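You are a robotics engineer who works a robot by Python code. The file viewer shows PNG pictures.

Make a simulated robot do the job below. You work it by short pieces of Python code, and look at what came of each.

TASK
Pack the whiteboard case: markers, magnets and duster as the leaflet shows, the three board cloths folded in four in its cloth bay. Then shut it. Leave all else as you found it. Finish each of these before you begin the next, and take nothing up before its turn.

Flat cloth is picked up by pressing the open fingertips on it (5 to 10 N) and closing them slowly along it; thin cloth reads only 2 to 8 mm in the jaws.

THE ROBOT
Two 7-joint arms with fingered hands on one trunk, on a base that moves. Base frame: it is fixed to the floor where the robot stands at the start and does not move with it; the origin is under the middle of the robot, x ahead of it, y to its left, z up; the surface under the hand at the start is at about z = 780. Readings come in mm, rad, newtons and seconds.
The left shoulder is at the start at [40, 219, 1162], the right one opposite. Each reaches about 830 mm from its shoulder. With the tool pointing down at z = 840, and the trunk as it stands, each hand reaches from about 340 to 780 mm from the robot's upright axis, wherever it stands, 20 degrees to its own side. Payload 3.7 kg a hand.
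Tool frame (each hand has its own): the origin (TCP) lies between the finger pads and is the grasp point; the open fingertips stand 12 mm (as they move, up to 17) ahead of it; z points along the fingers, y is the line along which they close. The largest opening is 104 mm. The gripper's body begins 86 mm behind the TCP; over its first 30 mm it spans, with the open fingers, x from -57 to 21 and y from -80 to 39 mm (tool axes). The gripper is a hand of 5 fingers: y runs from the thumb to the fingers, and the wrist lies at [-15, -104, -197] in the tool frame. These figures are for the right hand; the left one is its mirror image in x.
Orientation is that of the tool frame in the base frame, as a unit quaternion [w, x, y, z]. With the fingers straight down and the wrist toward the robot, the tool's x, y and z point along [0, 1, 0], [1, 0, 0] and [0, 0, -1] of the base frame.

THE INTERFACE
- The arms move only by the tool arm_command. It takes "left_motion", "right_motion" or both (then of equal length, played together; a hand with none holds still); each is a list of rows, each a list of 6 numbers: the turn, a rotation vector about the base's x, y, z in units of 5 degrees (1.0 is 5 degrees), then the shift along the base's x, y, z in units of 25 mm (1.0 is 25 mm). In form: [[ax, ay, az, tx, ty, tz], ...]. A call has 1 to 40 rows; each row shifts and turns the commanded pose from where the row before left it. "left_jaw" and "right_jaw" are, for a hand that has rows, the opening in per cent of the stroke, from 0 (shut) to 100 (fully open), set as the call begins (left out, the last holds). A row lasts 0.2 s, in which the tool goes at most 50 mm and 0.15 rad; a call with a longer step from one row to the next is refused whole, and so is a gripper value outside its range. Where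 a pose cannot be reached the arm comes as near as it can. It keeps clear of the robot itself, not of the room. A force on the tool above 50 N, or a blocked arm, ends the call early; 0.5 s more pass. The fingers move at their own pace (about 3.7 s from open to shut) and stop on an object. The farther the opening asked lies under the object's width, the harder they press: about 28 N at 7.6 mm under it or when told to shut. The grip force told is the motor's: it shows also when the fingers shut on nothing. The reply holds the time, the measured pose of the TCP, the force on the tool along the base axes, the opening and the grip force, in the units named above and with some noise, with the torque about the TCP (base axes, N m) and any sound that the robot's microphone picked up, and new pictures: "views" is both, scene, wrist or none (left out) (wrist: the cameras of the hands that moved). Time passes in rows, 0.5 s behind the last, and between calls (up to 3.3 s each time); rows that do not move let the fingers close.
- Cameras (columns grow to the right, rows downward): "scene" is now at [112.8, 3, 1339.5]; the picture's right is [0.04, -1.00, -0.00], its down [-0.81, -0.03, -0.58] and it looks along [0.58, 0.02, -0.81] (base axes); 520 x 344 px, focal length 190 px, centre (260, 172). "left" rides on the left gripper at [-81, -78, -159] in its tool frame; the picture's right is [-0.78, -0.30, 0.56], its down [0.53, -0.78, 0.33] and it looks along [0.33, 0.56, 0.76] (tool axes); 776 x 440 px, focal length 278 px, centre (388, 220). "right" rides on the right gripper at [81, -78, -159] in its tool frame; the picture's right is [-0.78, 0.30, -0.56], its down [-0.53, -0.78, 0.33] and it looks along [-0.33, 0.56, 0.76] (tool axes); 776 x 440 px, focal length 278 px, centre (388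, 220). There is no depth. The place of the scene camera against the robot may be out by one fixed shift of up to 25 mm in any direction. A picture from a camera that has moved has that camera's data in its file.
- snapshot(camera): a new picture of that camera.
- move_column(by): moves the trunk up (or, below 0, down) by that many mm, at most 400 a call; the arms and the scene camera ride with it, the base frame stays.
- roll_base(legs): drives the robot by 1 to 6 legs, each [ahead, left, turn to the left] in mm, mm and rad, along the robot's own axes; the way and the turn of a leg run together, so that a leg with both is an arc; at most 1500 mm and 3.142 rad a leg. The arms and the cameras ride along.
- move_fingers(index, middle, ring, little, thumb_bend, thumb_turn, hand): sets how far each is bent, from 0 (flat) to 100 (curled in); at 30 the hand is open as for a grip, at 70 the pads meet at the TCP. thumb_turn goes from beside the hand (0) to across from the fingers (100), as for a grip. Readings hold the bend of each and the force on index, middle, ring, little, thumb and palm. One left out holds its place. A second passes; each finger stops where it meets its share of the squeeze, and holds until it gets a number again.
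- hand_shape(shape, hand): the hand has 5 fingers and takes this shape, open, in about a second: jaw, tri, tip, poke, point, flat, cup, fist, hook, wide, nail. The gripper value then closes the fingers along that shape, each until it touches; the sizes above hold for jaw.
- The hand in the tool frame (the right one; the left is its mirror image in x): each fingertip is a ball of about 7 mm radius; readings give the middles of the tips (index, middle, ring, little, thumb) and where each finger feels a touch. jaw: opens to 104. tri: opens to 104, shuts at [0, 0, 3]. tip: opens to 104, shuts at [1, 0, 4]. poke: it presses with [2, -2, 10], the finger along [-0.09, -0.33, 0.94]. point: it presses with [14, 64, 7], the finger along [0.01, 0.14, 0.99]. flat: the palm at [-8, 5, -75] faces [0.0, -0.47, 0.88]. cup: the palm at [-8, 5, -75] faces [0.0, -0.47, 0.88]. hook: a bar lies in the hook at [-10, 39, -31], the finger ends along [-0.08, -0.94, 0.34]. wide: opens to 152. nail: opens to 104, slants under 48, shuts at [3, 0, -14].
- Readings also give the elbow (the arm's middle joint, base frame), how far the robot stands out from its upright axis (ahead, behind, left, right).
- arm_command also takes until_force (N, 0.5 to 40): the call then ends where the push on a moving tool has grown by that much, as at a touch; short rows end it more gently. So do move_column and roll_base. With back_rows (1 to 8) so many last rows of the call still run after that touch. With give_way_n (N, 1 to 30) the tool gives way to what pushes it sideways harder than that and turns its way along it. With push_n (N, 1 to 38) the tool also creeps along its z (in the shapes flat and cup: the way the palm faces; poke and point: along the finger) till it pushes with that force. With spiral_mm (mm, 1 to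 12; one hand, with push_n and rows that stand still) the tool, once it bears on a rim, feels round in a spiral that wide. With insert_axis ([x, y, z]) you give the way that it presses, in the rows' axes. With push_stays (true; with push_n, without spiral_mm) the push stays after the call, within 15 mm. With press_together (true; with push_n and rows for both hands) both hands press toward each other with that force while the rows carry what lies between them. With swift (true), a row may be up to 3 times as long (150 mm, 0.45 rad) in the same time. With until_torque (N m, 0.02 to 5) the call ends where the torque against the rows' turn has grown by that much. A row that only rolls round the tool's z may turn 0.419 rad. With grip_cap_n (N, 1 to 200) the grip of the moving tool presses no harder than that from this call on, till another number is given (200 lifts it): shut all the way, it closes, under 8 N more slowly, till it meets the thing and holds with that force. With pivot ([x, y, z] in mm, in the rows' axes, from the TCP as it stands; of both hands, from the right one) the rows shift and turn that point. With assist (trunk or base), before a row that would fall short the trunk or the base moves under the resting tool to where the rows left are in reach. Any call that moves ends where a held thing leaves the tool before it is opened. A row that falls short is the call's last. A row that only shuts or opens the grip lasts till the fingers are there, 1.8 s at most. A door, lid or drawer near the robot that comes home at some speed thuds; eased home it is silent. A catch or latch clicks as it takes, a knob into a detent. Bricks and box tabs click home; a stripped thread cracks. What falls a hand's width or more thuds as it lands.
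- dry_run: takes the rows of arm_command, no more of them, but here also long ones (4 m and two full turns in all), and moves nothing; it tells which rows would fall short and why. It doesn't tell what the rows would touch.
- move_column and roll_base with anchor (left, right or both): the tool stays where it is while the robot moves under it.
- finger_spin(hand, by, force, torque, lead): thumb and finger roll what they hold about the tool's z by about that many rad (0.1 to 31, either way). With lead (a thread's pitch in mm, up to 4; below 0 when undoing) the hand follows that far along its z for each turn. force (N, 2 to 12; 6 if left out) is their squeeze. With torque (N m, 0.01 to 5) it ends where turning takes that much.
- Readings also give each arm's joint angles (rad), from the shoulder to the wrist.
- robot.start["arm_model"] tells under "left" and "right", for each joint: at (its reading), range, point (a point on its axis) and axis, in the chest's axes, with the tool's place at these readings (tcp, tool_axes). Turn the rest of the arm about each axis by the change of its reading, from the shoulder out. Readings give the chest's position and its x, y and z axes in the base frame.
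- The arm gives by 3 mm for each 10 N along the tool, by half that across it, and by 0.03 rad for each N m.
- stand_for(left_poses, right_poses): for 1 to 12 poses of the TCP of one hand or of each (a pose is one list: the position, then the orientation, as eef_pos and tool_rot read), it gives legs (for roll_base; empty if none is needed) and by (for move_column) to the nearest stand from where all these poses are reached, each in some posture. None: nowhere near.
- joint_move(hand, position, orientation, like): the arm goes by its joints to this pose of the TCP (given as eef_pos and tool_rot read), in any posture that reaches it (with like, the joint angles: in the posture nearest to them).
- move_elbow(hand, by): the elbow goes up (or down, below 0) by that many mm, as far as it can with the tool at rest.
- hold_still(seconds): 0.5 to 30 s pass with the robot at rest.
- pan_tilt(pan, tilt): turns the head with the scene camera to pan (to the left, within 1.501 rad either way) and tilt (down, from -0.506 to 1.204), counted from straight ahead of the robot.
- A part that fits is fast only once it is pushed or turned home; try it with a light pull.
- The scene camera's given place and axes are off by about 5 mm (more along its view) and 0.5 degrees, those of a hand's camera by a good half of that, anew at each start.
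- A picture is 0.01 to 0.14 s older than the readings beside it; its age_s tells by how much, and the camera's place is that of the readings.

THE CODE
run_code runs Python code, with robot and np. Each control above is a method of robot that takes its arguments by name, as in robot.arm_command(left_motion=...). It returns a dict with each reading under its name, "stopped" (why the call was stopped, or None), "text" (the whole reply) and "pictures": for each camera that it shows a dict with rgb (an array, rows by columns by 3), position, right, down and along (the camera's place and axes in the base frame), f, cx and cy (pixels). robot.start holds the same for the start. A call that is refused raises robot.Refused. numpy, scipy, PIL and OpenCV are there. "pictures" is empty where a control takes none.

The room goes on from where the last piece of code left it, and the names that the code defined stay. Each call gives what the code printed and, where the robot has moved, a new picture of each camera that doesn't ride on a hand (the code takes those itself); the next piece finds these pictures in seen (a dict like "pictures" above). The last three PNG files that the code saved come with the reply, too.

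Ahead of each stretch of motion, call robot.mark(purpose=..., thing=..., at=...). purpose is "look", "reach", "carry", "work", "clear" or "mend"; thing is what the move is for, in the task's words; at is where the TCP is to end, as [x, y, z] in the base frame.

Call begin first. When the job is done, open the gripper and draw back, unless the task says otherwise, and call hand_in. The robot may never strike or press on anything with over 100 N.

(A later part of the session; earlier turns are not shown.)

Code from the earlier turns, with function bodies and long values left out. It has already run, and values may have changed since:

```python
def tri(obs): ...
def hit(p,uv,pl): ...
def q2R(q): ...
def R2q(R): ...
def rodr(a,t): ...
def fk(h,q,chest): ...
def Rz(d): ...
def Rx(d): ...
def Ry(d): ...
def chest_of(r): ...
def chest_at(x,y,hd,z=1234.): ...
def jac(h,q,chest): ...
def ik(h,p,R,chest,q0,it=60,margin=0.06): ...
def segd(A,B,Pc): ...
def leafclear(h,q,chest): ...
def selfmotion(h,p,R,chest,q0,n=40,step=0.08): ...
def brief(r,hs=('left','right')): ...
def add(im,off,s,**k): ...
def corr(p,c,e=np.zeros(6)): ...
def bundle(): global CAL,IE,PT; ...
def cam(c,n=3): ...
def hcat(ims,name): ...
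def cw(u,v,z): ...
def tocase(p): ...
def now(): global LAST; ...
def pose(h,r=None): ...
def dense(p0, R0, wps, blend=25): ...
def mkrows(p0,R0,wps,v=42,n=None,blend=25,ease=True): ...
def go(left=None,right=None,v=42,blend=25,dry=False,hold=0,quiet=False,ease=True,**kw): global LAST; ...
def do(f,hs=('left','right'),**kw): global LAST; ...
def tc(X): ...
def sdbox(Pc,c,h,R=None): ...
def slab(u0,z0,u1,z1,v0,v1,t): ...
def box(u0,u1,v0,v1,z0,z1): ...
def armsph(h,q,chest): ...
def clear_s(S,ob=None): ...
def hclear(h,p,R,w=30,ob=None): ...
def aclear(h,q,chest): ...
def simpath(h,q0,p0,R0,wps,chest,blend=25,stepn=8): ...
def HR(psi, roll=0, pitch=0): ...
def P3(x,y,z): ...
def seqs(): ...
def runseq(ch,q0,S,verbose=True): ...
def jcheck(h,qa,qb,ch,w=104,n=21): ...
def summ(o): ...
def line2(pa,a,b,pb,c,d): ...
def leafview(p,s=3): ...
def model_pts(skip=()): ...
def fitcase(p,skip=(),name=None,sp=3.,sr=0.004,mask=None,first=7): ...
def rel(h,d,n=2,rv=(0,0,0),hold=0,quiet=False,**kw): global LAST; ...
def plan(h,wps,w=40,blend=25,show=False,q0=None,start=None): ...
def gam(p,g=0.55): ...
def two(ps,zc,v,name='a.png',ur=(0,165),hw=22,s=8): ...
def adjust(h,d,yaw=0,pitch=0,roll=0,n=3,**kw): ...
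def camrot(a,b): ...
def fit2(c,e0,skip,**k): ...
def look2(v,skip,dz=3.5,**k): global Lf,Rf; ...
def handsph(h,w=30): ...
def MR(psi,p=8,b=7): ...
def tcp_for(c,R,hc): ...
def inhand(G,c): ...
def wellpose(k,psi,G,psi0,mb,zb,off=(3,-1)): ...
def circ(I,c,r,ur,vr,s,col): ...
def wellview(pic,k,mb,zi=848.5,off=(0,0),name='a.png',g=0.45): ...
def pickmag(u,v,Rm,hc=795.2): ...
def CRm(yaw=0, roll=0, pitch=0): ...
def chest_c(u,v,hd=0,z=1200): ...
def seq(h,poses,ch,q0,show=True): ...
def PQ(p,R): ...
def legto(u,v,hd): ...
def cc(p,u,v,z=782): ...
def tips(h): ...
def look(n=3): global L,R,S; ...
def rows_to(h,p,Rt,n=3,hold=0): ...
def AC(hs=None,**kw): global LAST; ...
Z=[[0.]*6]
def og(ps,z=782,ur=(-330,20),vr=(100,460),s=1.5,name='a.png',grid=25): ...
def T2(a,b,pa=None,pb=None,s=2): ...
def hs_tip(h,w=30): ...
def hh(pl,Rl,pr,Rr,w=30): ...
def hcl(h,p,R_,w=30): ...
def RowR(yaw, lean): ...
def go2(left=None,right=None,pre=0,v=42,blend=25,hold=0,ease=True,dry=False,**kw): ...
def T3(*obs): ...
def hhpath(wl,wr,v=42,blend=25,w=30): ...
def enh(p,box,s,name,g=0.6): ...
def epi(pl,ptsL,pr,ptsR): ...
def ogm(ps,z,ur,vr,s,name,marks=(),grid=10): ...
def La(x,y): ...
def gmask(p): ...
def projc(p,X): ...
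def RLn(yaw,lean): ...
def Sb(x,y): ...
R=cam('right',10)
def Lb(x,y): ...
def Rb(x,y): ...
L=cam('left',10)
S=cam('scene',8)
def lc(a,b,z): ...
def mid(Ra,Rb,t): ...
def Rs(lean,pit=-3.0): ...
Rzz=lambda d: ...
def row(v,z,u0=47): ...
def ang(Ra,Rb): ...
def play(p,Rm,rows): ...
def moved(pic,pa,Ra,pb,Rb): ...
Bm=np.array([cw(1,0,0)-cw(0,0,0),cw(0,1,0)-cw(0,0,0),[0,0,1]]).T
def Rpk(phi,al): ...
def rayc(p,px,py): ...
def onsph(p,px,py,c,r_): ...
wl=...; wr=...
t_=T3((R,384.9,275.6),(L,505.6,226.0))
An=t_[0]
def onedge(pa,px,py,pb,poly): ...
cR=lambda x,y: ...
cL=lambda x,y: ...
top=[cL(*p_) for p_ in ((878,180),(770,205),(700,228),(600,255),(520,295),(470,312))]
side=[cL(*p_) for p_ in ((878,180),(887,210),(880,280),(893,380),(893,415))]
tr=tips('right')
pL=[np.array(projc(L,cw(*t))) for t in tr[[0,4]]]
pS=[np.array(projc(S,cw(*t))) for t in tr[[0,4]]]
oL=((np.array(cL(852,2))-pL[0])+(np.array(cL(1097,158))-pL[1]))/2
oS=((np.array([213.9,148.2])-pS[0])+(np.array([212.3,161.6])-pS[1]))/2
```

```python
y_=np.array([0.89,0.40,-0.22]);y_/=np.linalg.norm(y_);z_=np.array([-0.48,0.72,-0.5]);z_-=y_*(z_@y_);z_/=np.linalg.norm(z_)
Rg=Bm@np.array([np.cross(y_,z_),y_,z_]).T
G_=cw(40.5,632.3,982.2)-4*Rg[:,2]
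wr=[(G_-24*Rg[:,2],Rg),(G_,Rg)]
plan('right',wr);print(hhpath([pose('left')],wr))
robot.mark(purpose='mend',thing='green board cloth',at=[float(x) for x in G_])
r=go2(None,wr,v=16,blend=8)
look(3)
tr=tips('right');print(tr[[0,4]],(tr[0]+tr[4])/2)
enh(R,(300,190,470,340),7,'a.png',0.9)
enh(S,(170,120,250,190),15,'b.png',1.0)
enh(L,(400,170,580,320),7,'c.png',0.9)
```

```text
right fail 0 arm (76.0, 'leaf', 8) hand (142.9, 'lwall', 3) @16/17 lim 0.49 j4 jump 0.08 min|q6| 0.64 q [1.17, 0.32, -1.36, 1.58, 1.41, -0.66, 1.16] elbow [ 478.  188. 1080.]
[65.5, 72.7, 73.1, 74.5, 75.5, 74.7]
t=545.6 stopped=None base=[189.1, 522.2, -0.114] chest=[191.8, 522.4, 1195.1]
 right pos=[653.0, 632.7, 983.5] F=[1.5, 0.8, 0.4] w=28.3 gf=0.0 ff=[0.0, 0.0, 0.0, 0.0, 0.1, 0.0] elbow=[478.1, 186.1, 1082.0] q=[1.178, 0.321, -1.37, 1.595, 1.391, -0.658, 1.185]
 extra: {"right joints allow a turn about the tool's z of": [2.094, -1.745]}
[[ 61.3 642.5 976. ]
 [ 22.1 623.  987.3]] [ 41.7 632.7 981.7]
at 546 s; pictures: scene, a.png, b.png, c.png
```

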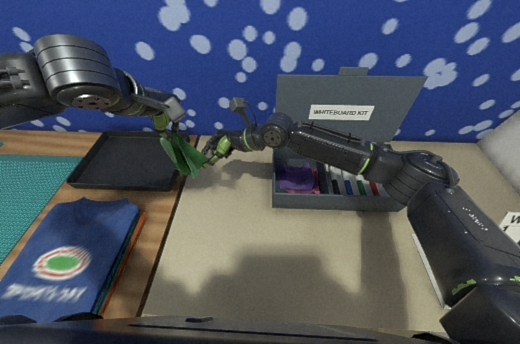

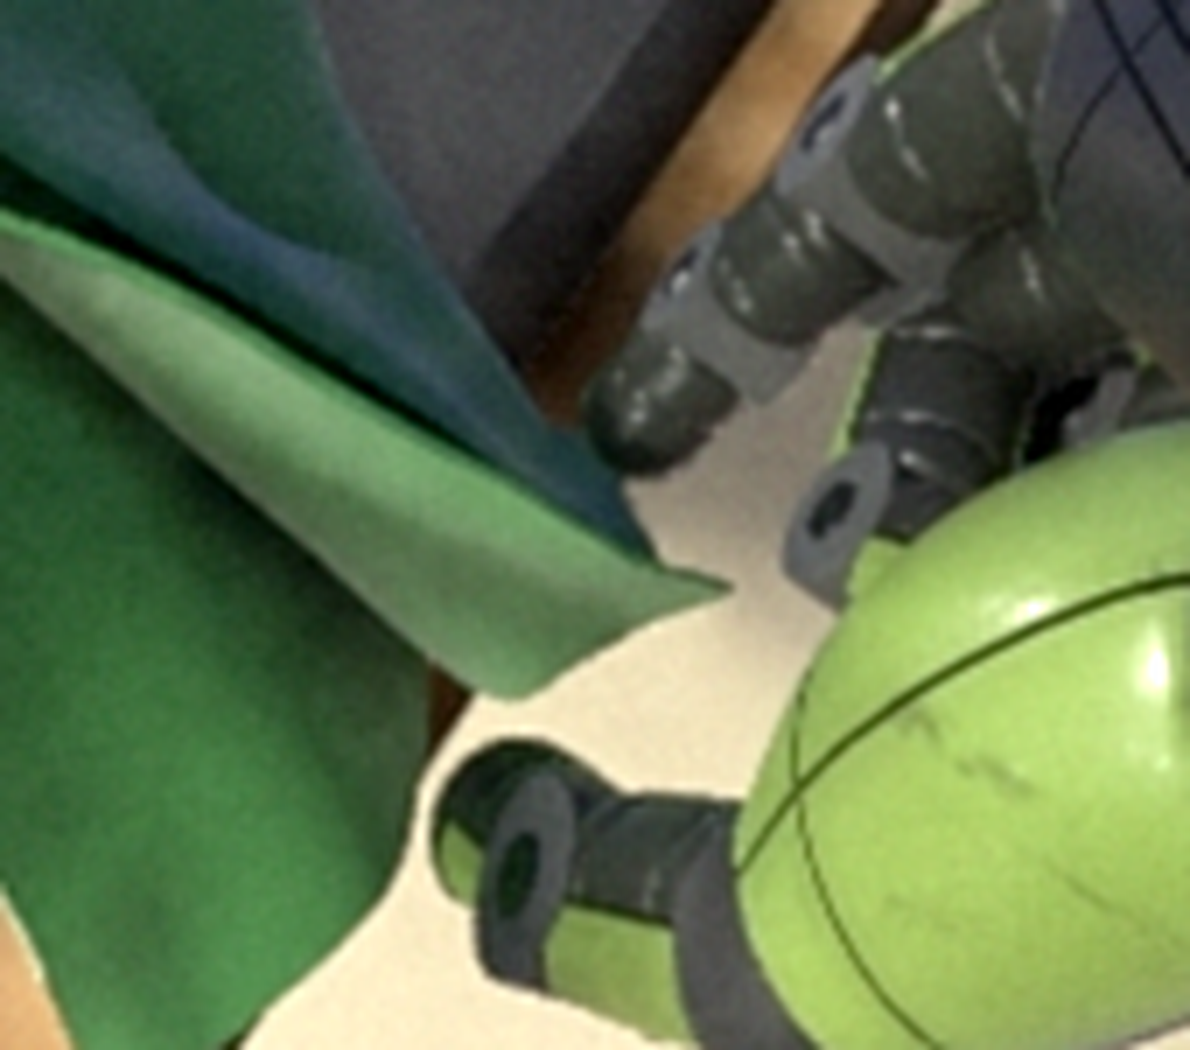

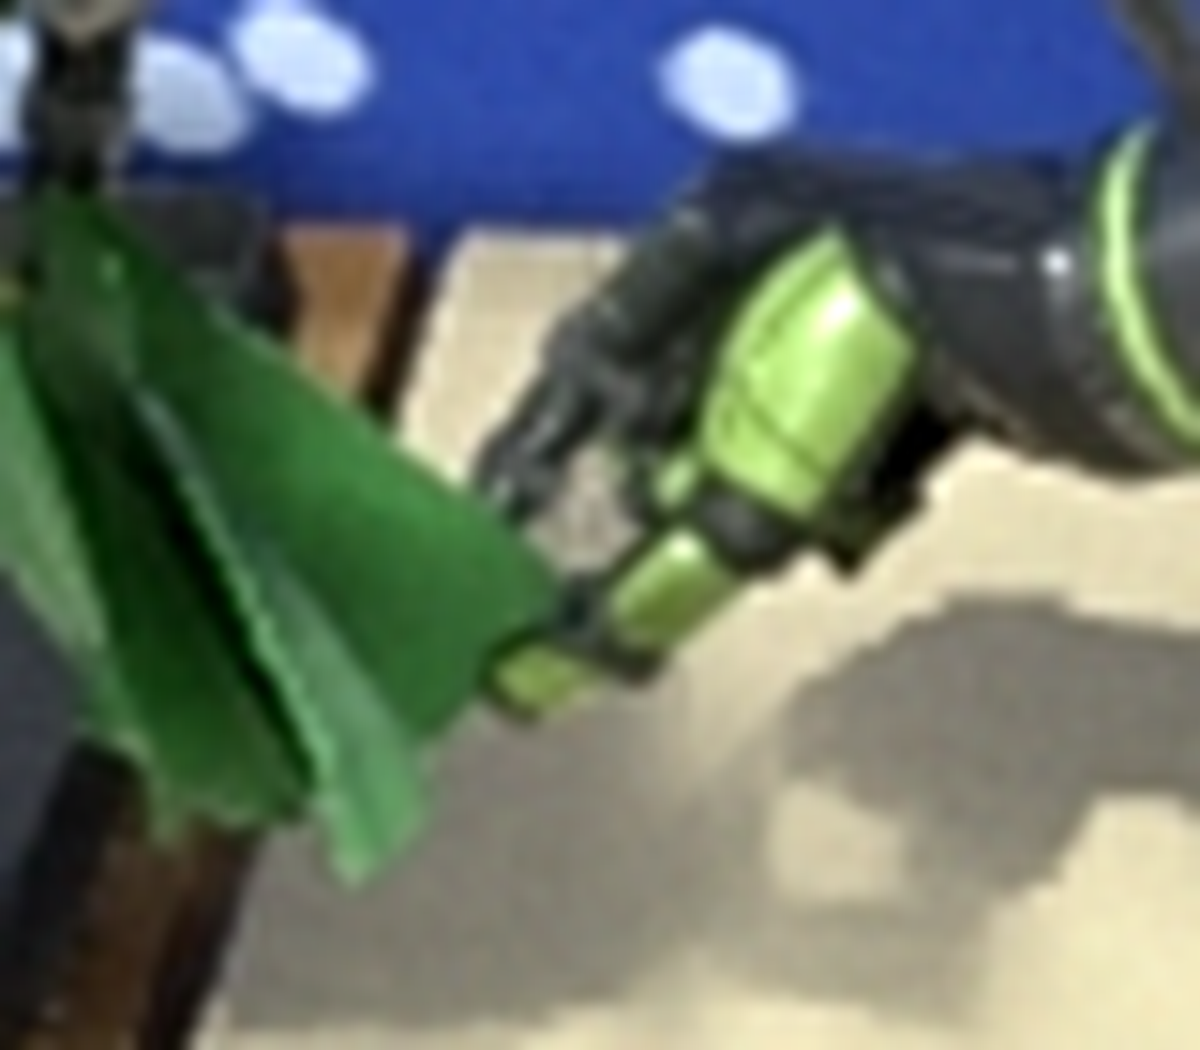

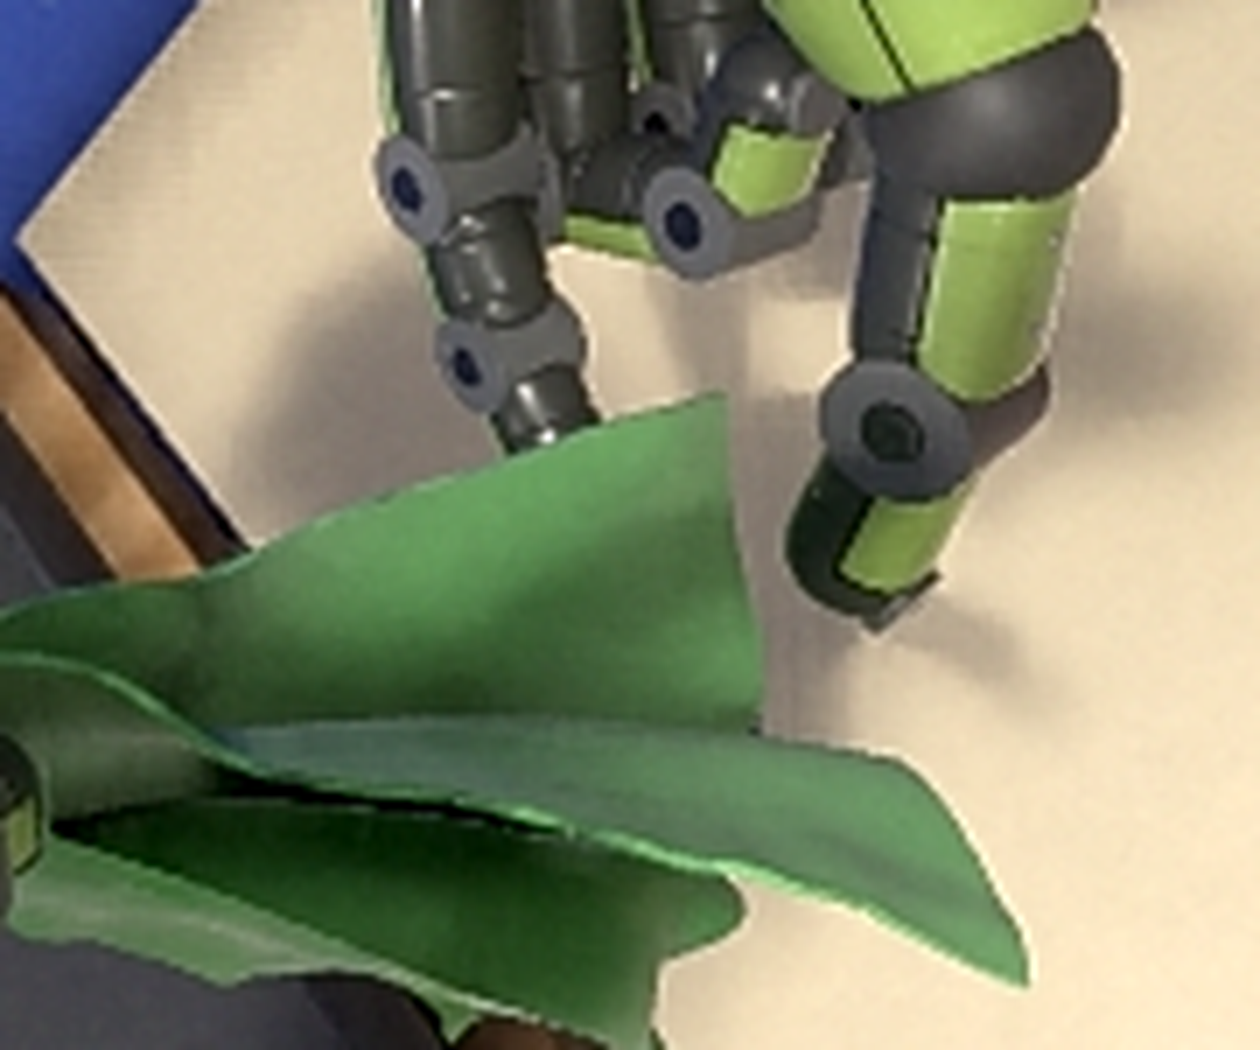

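```python
s_=Bm@(5*np.array([0,0.52,0.85])+1.5*np.array([-0.5,0.69,-0.52]))/25
r=AC(right_motion=[[0,0,0,*map(float,s_)]]+Z*6,right_jaw=0,grip_cap_n=5)
look(3)
tr=tips('right');print(tr[[0,4]],(tr[0]+tr[4])/2)
enh(R,(300,190,470,340),7,'a.png',0.9)
enh(S,(170,120,250,190),15,'b.png',1.0)
enh(L,(400,170,580,320),7,'c.png',0.9)
```

```text
t=547.4 stopped=None base=[189.2, 522.2, -0.114] chest=[191.8, 522.5, 1194.8]
 right pos=[652.5, 636.4, 987.5] F=[1.1, 0.7, 0.7] w=0.0 gf=5.2 ff=[0.0, 0.0, 0.0, 0.0, 0.0, 0.0] elbow=[480.9, 186.8, 1086.9] q=[1.201, 0.314, -1.388, 1.597, 1.393, -0.648, 1.206]
 extra: {'left_mean force': [0.25, 0.4, -0.55], 'right_mean force': [1.18, 0.72, 0.68], "right joints allow a turn about the tool's z of": [2.094, -1.745]}
[[ 43.3 638.9 986.2]
 [ 31.4 631.5 986.8]] [ 37.3 635.2 986.5]
at 548 s; pictures: scene, a.png, b.png, c.png
```

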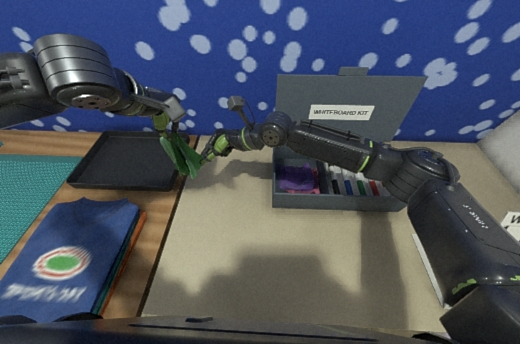

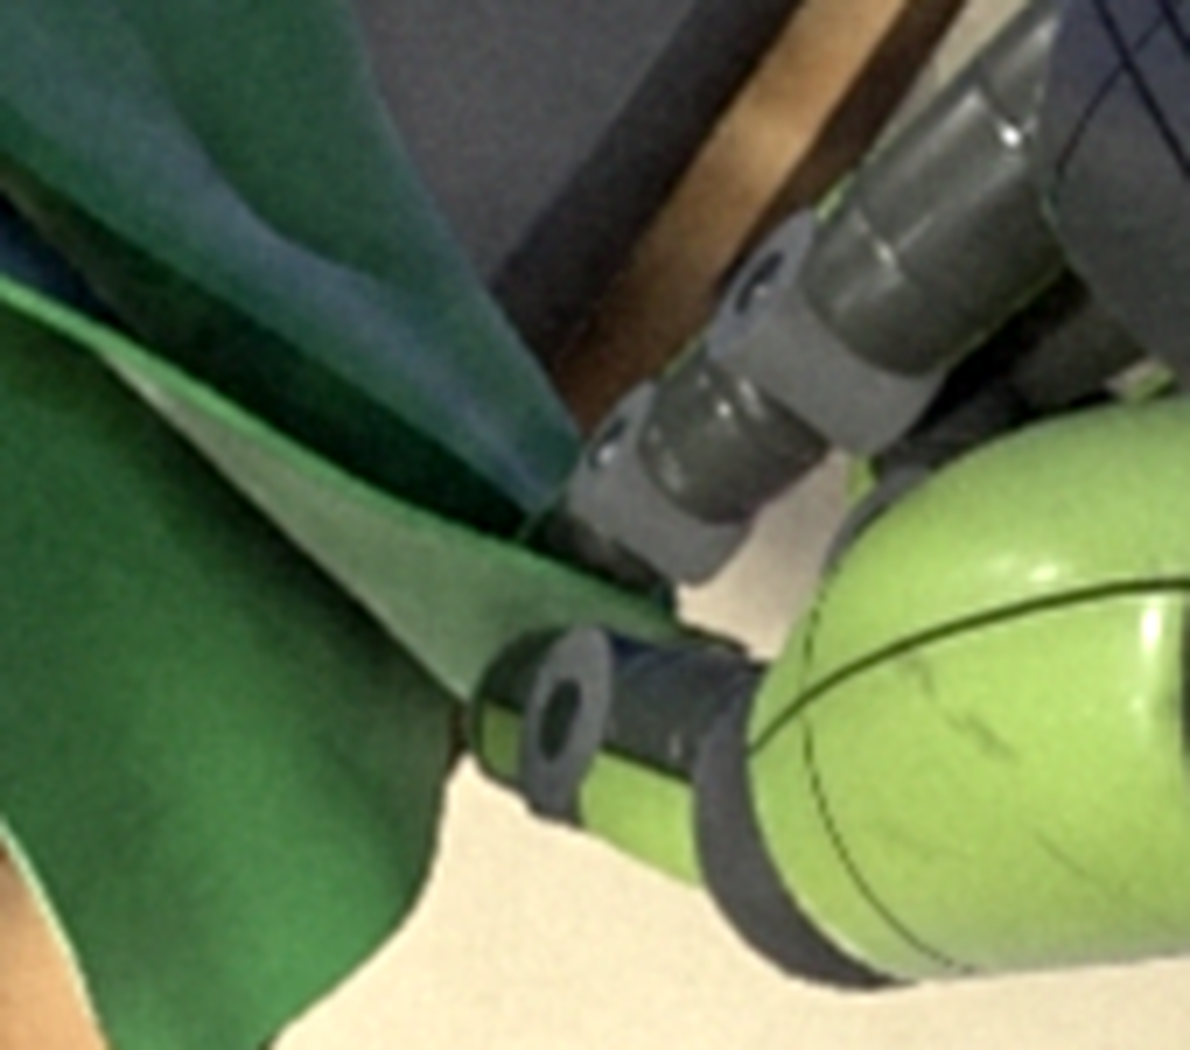

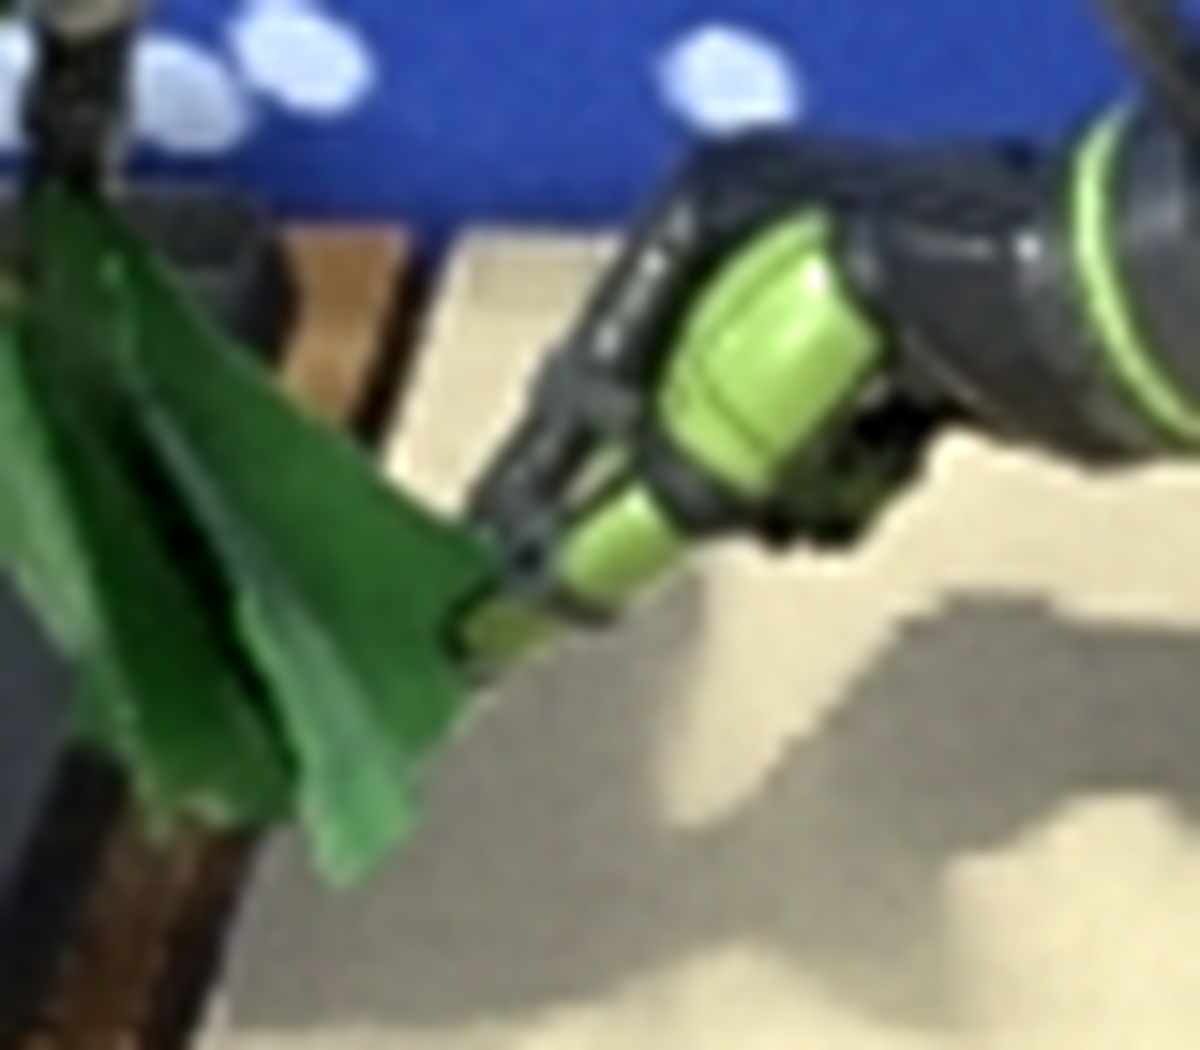

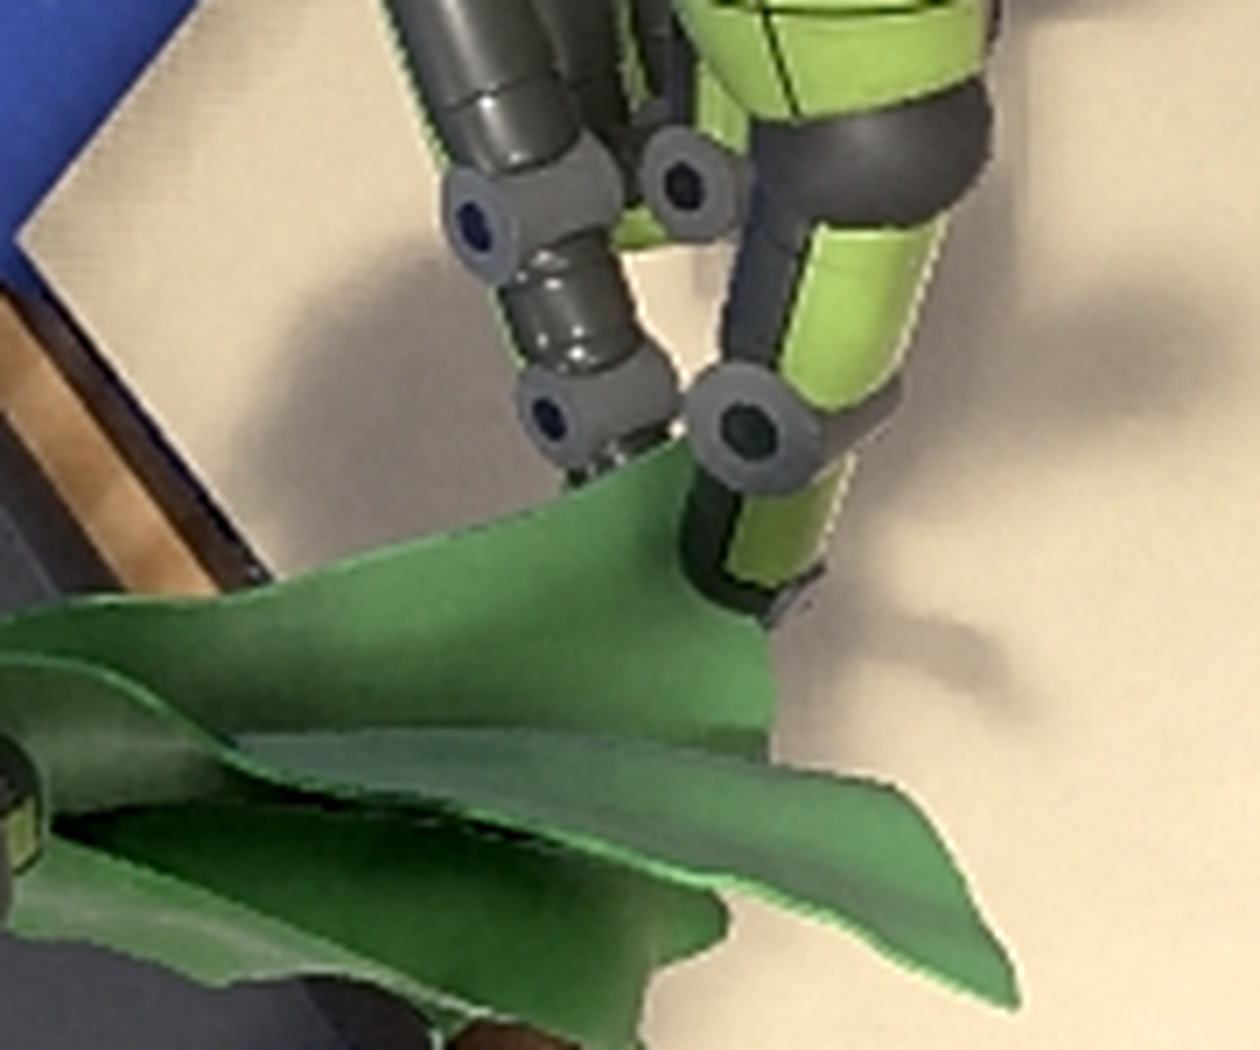

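```python
pl,Rl=pose('left');pr,Rr=pose('right')
RRh=CRm(5,40,0);RLh=CRm(-8,-50,0)
wl=[(cw(30,690,1075),mid(Rl,RLh,0.55)),(cw(25,668,1072),RLh)]
wr=[(cw(35,598,1040),mid(Rr,RRh,0.5)),(cw(30,583,1118),RRh)]
plan('left',wl+[(cw(25,720,1020),RLh),(cw(25,680,900),CRm(0,-65,0))]);plan('right',wr);print(hhpath(wl,wr))
rl=mkrows(pl,Rl,wl,n=14);rr=mkrows(pr,Rr,wr,n=14)
print([round(float(np.linalg.norm((a_[0]+4*a_[1][:,2])-(b_[0]+4*b_[1][:,2])))) for a_,b_ in zip([(pl,Rl)]+play(pl,Rl,rl),[(pr,Rr)]+play(pr,Rr,rr))])
print([hh(*a_,*b_,w=10)[0] for a_,b_ in zip(play(pl,Rl,rl),play(pr,Rr,rr))])
```

```text
left fail 0 arm (336.6, 'wallB', 17) hand (239.7, 'lwall', 18) @56/57 lim 0.01 j5 jump 0.21 min|q6| 0.32 q [0.35, 1.27, -0.91, 1.83, 2.85, -0.32, -0.56] elbow [ 337. 1027. 1096.]
right fail 0 arm (115.5, 'leaf', 7) hand (148.0, 'lwall', 3) @0/18 lim 0.51 j4 jump 0.08 min|q6| 0.65 q [1.55, 0.38, -1.33, 2.01, 0.96, -1.18, 1.85] elbow [ 493.  168. 1194.]
[66.9, 62.7, 59.6, 57.9, 57.3, 56.1, 52.8, 52.1, 55.4, 60.6, 63.5]
[101, 99, 95, 93, 91, 91, 91, 92, 90, 87, 85, 85, 87, 90, 92]
[69.7, 66.2, 63.2, 61.2, 60.5, 60.4, 60.4, 58.9, 56.2, 55.1, 56.2, 59.4, 63.3, 65.4]
at 548 s; pictures: none, as the robot has not moved
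```

```python
plan('left',wl)
robot.mark(purpose='mend',thing='green board cloth',at=[float(x) for x in wr[-1][0]])
r=AC(left_motion=[list(map(float,x)) for x in rl],right_motion=[list(map(float,x)) for x in rr])
look(2)
print(tips('right')[[0,4]])
```

```text
left fail 0 arm (336.6, 'wallB', 17) hand (251.1, 'wallB', 15) @0/37 lim 0.27 j4 jump 0.04 min|q6| 0.60 q [1.49, 1.44, -1.5, 2.07, 2.01, -0.6, 0.56] elbow [ 350. 1039. 1191.]
t=551.5 stopped=None base=[189.2, 522.2, -0.114] chest=[191.3, 522.9, 1195.0]
 left pos=[639.9, 673.1, 1072.3] F=[0.6, 0.3, -0.3] w=5.6 gf=2.9 ff=[0.0, 0.1, 0.0, 0.1, 0.0, 0.0] elbow=[347.0, 1038.0, 1191.1] q=[1.468, 1.449, -1.482, 2.086, 2.0, -0.599, 0.578]
 right pos=[634.8, 587.9, 1117.7] F=[-0.3, 0.8, 0.3] w=0.0 gf=4.7 ff=[0.0, 0.1, 0.0, 0.0, 0.1, 0.0] elbow=[492.9, 165.9, 1198.0] q=[1.564, 0.377, -1.337, 2.012, 0.967, -1.182, 1.862]
 extra: {"left joints allow a turn about the tool's z of": [3.316, -2.967], "right joints allow a turn about the tool's z of": [1.745, -0.873]}
[[  33.2  587.6 1115.7]
 [  18.5  583.4 1114.5]]
at 556 s; pictures: scene, l.png, r.png
```

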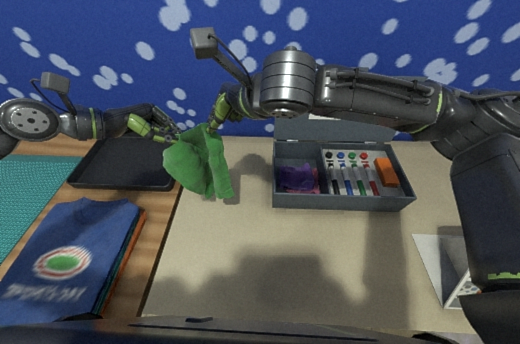

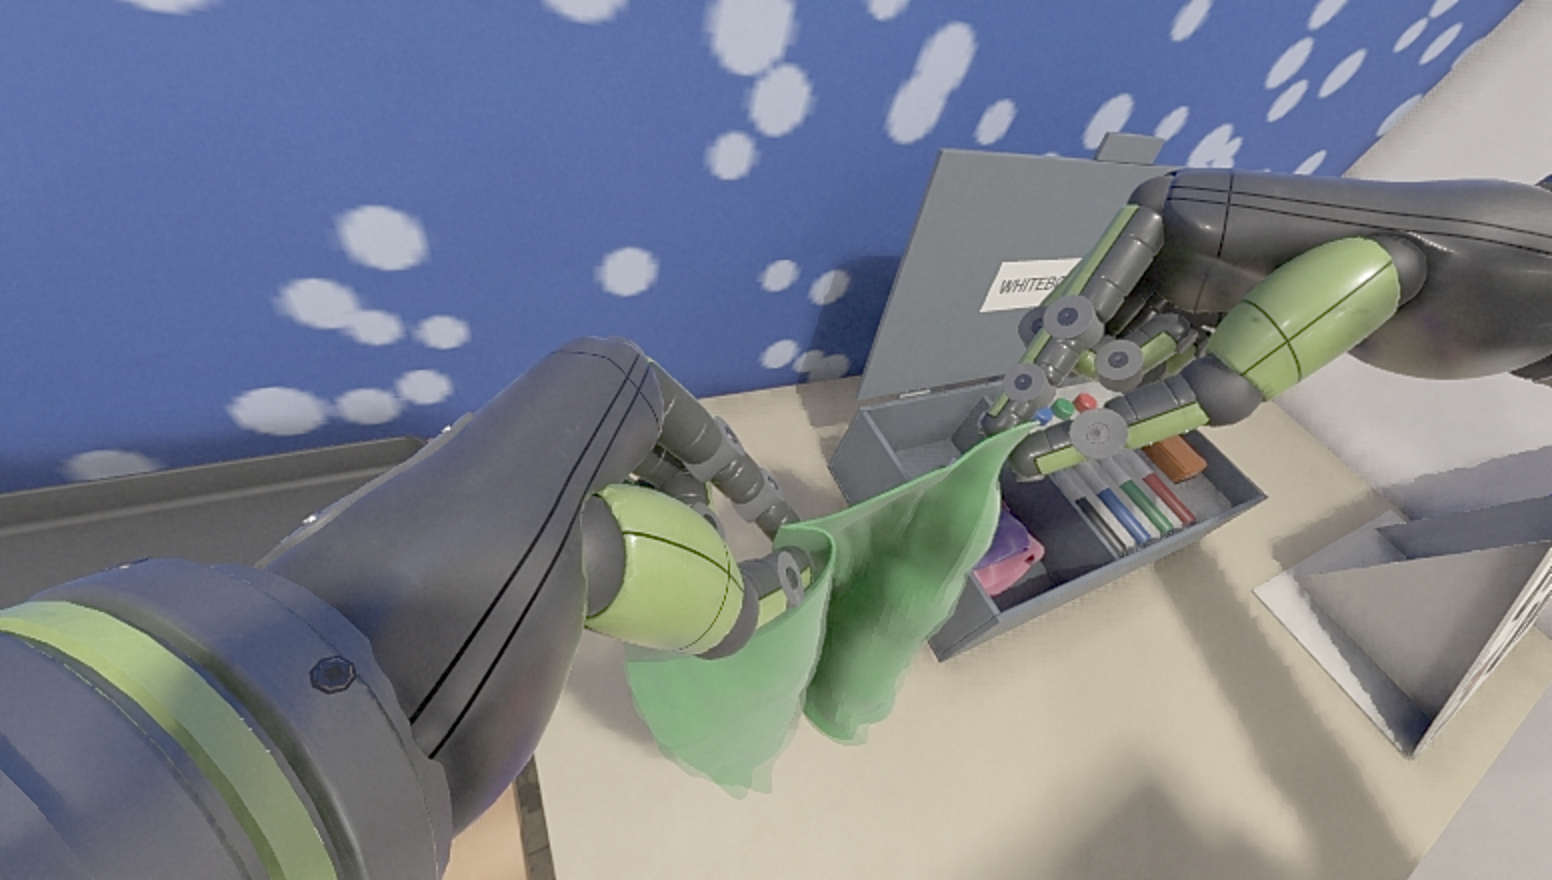

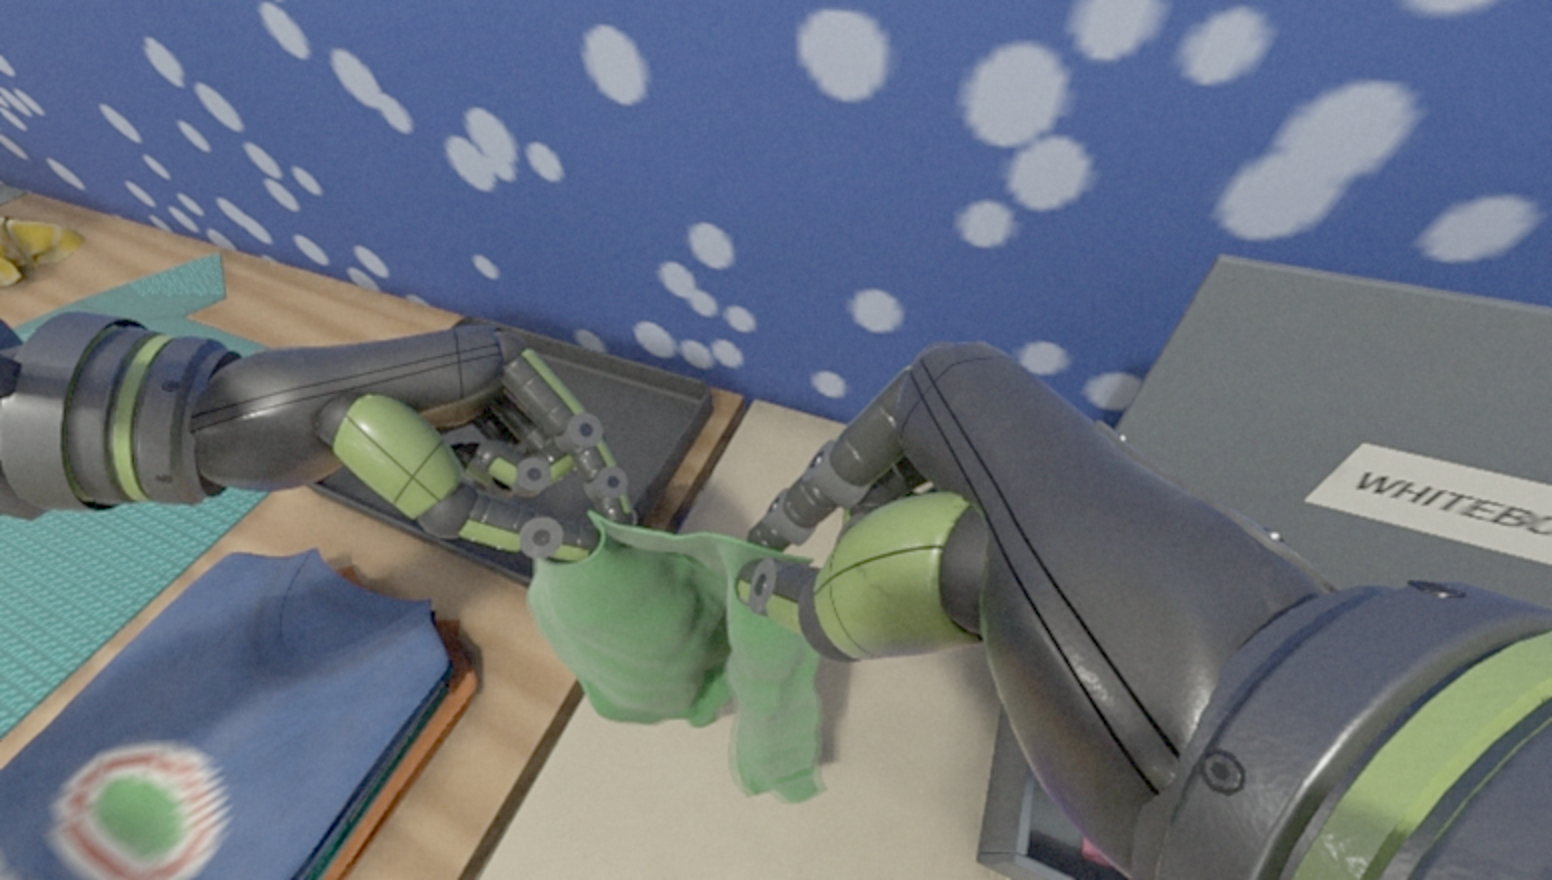

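```python
look(1)
enh(S,(130,90,270,230),7,'b.png',1.0)
```

```text
at 557 s; pictures: l.png, r.png, b.png
```

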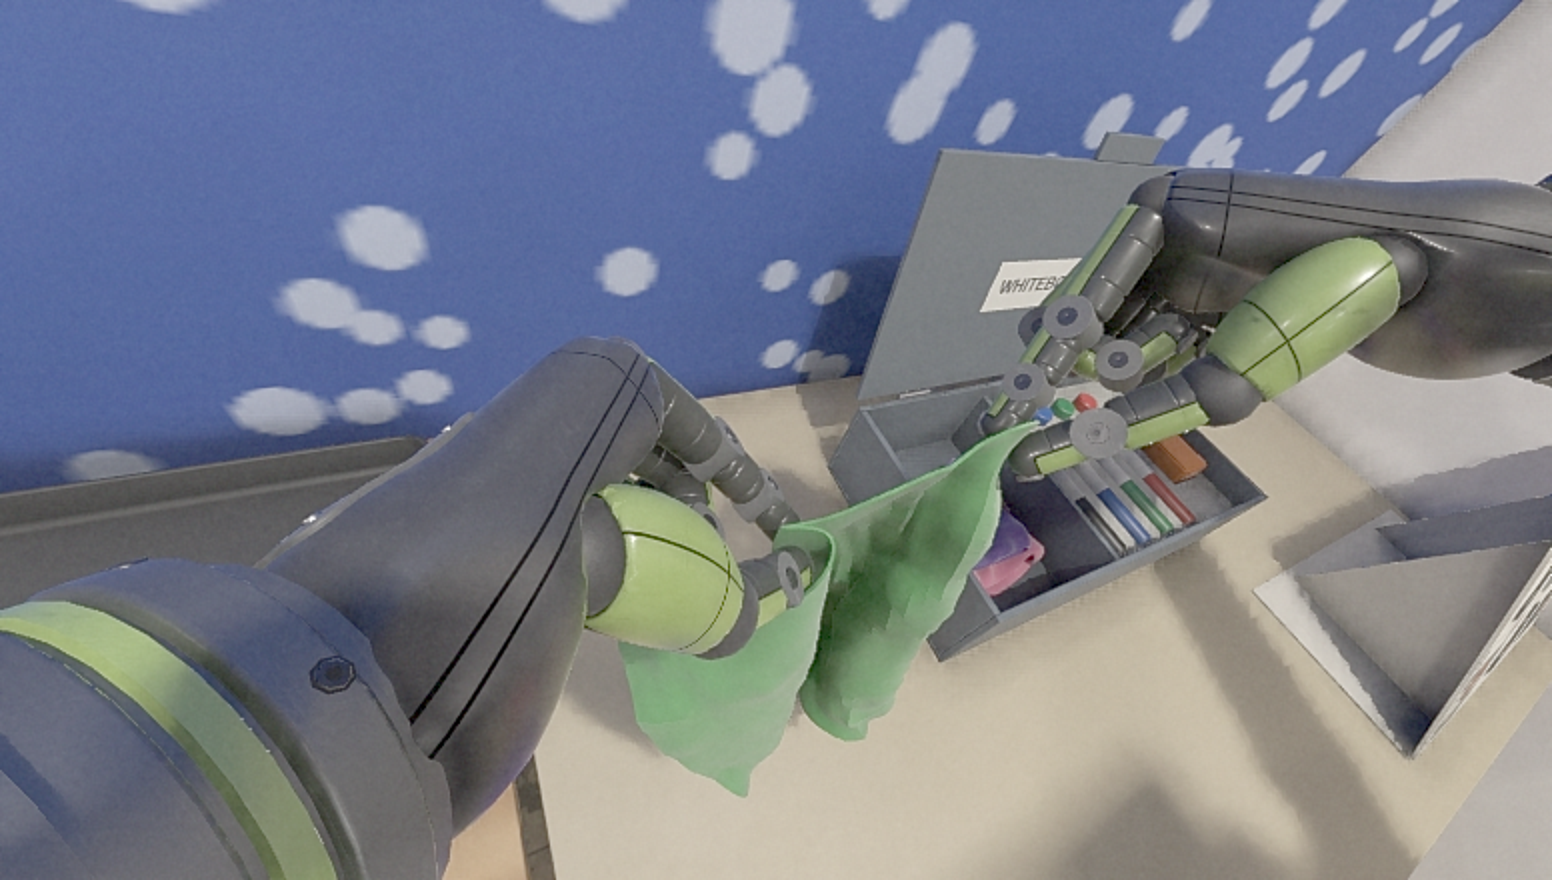

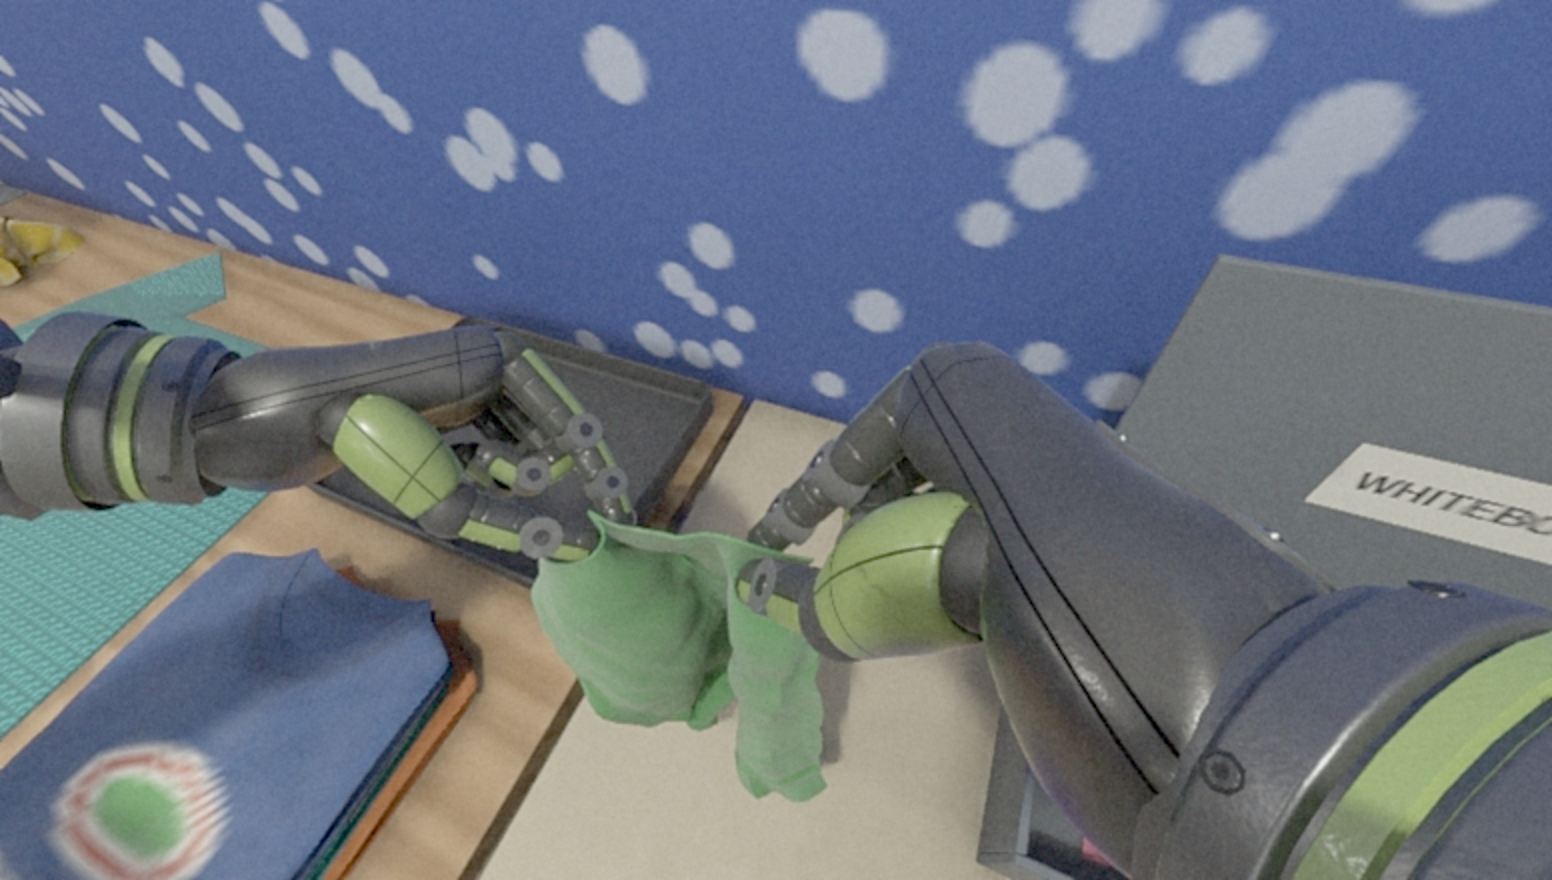

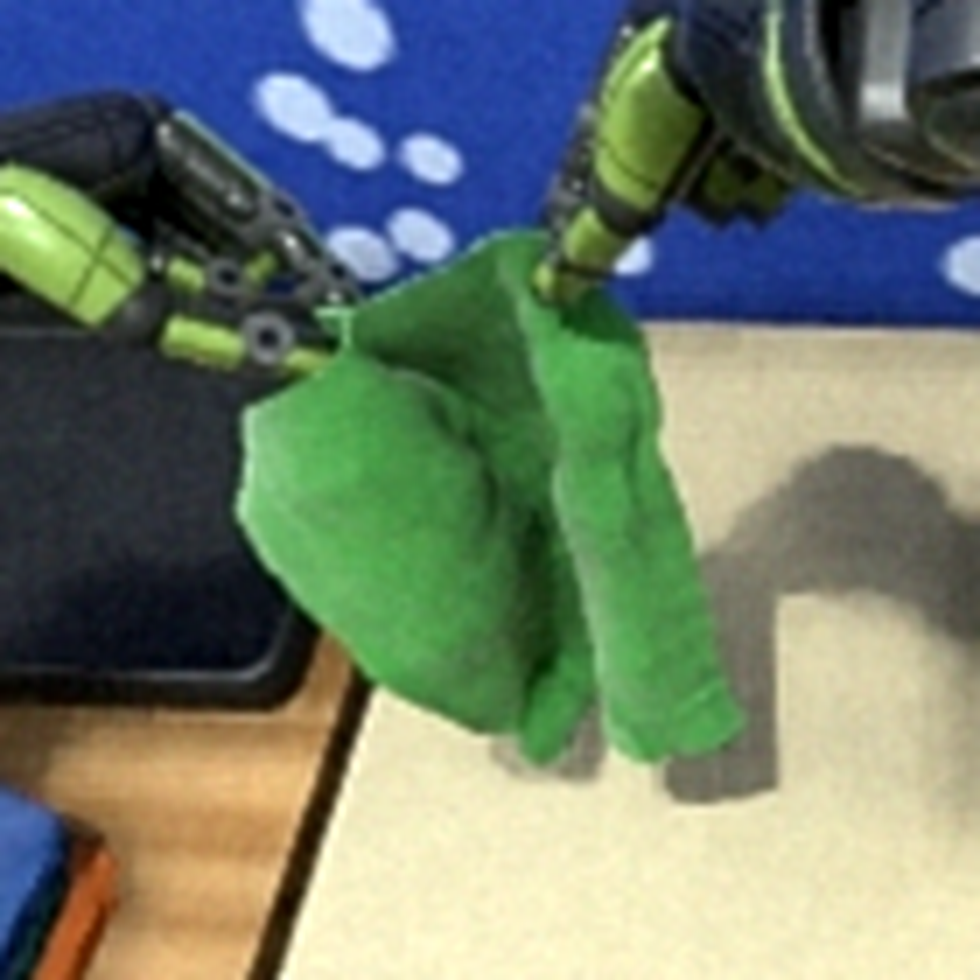

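```python
pl,Rl=pose('left')
wl=[(cw(22,705,1080),RLh),(cw(15,735,1010),CRm(-15,-50,0))]
plan('left',wl)
robot.mark(purpose='mend',thing='green board cloth',at=[float(x) for x in wl[-1][0]])
r=go2(wl,None,v=18,pre=3,left_jaw=30)
look(1)
enh(S,(150,100,280,230),7,'b.png',1.0)
```

```text
left fail 0 arm (340.3, 'wallB', 17) hand (256.1, 'wallB', 15) @0/13 lim 0.41 j5 jump 0.07 min|q6| 0.60 q [1.32, 1.48, -1.53, 1.84, 2.46, -0.72, -0.12] elbow [ 335. 1044. 1183.]
t=560.6 stopped=None base=[189.1, 522.2, -0.114] chest=[191.5, 523.2, 1194.8]
 left pos=[636.6, 739.9, 1010.3] F=[0.3, 0.4, -0.1] w=31.1 gf=0.0 ff=[0.2, 0.0, 0.0, 0.0, 0.1, 0.0] elbow=[334.1, 1042.1, 1184.0] q=[1.297, 1.489, -1.501, 1.85, 2.454, -0.731, -0.117]
 extra: {"left joints allow a turn about the tool's z of": [1.92, -3.316]}
at 563 s; pictures: scene, l.png, r.png, b.png
```

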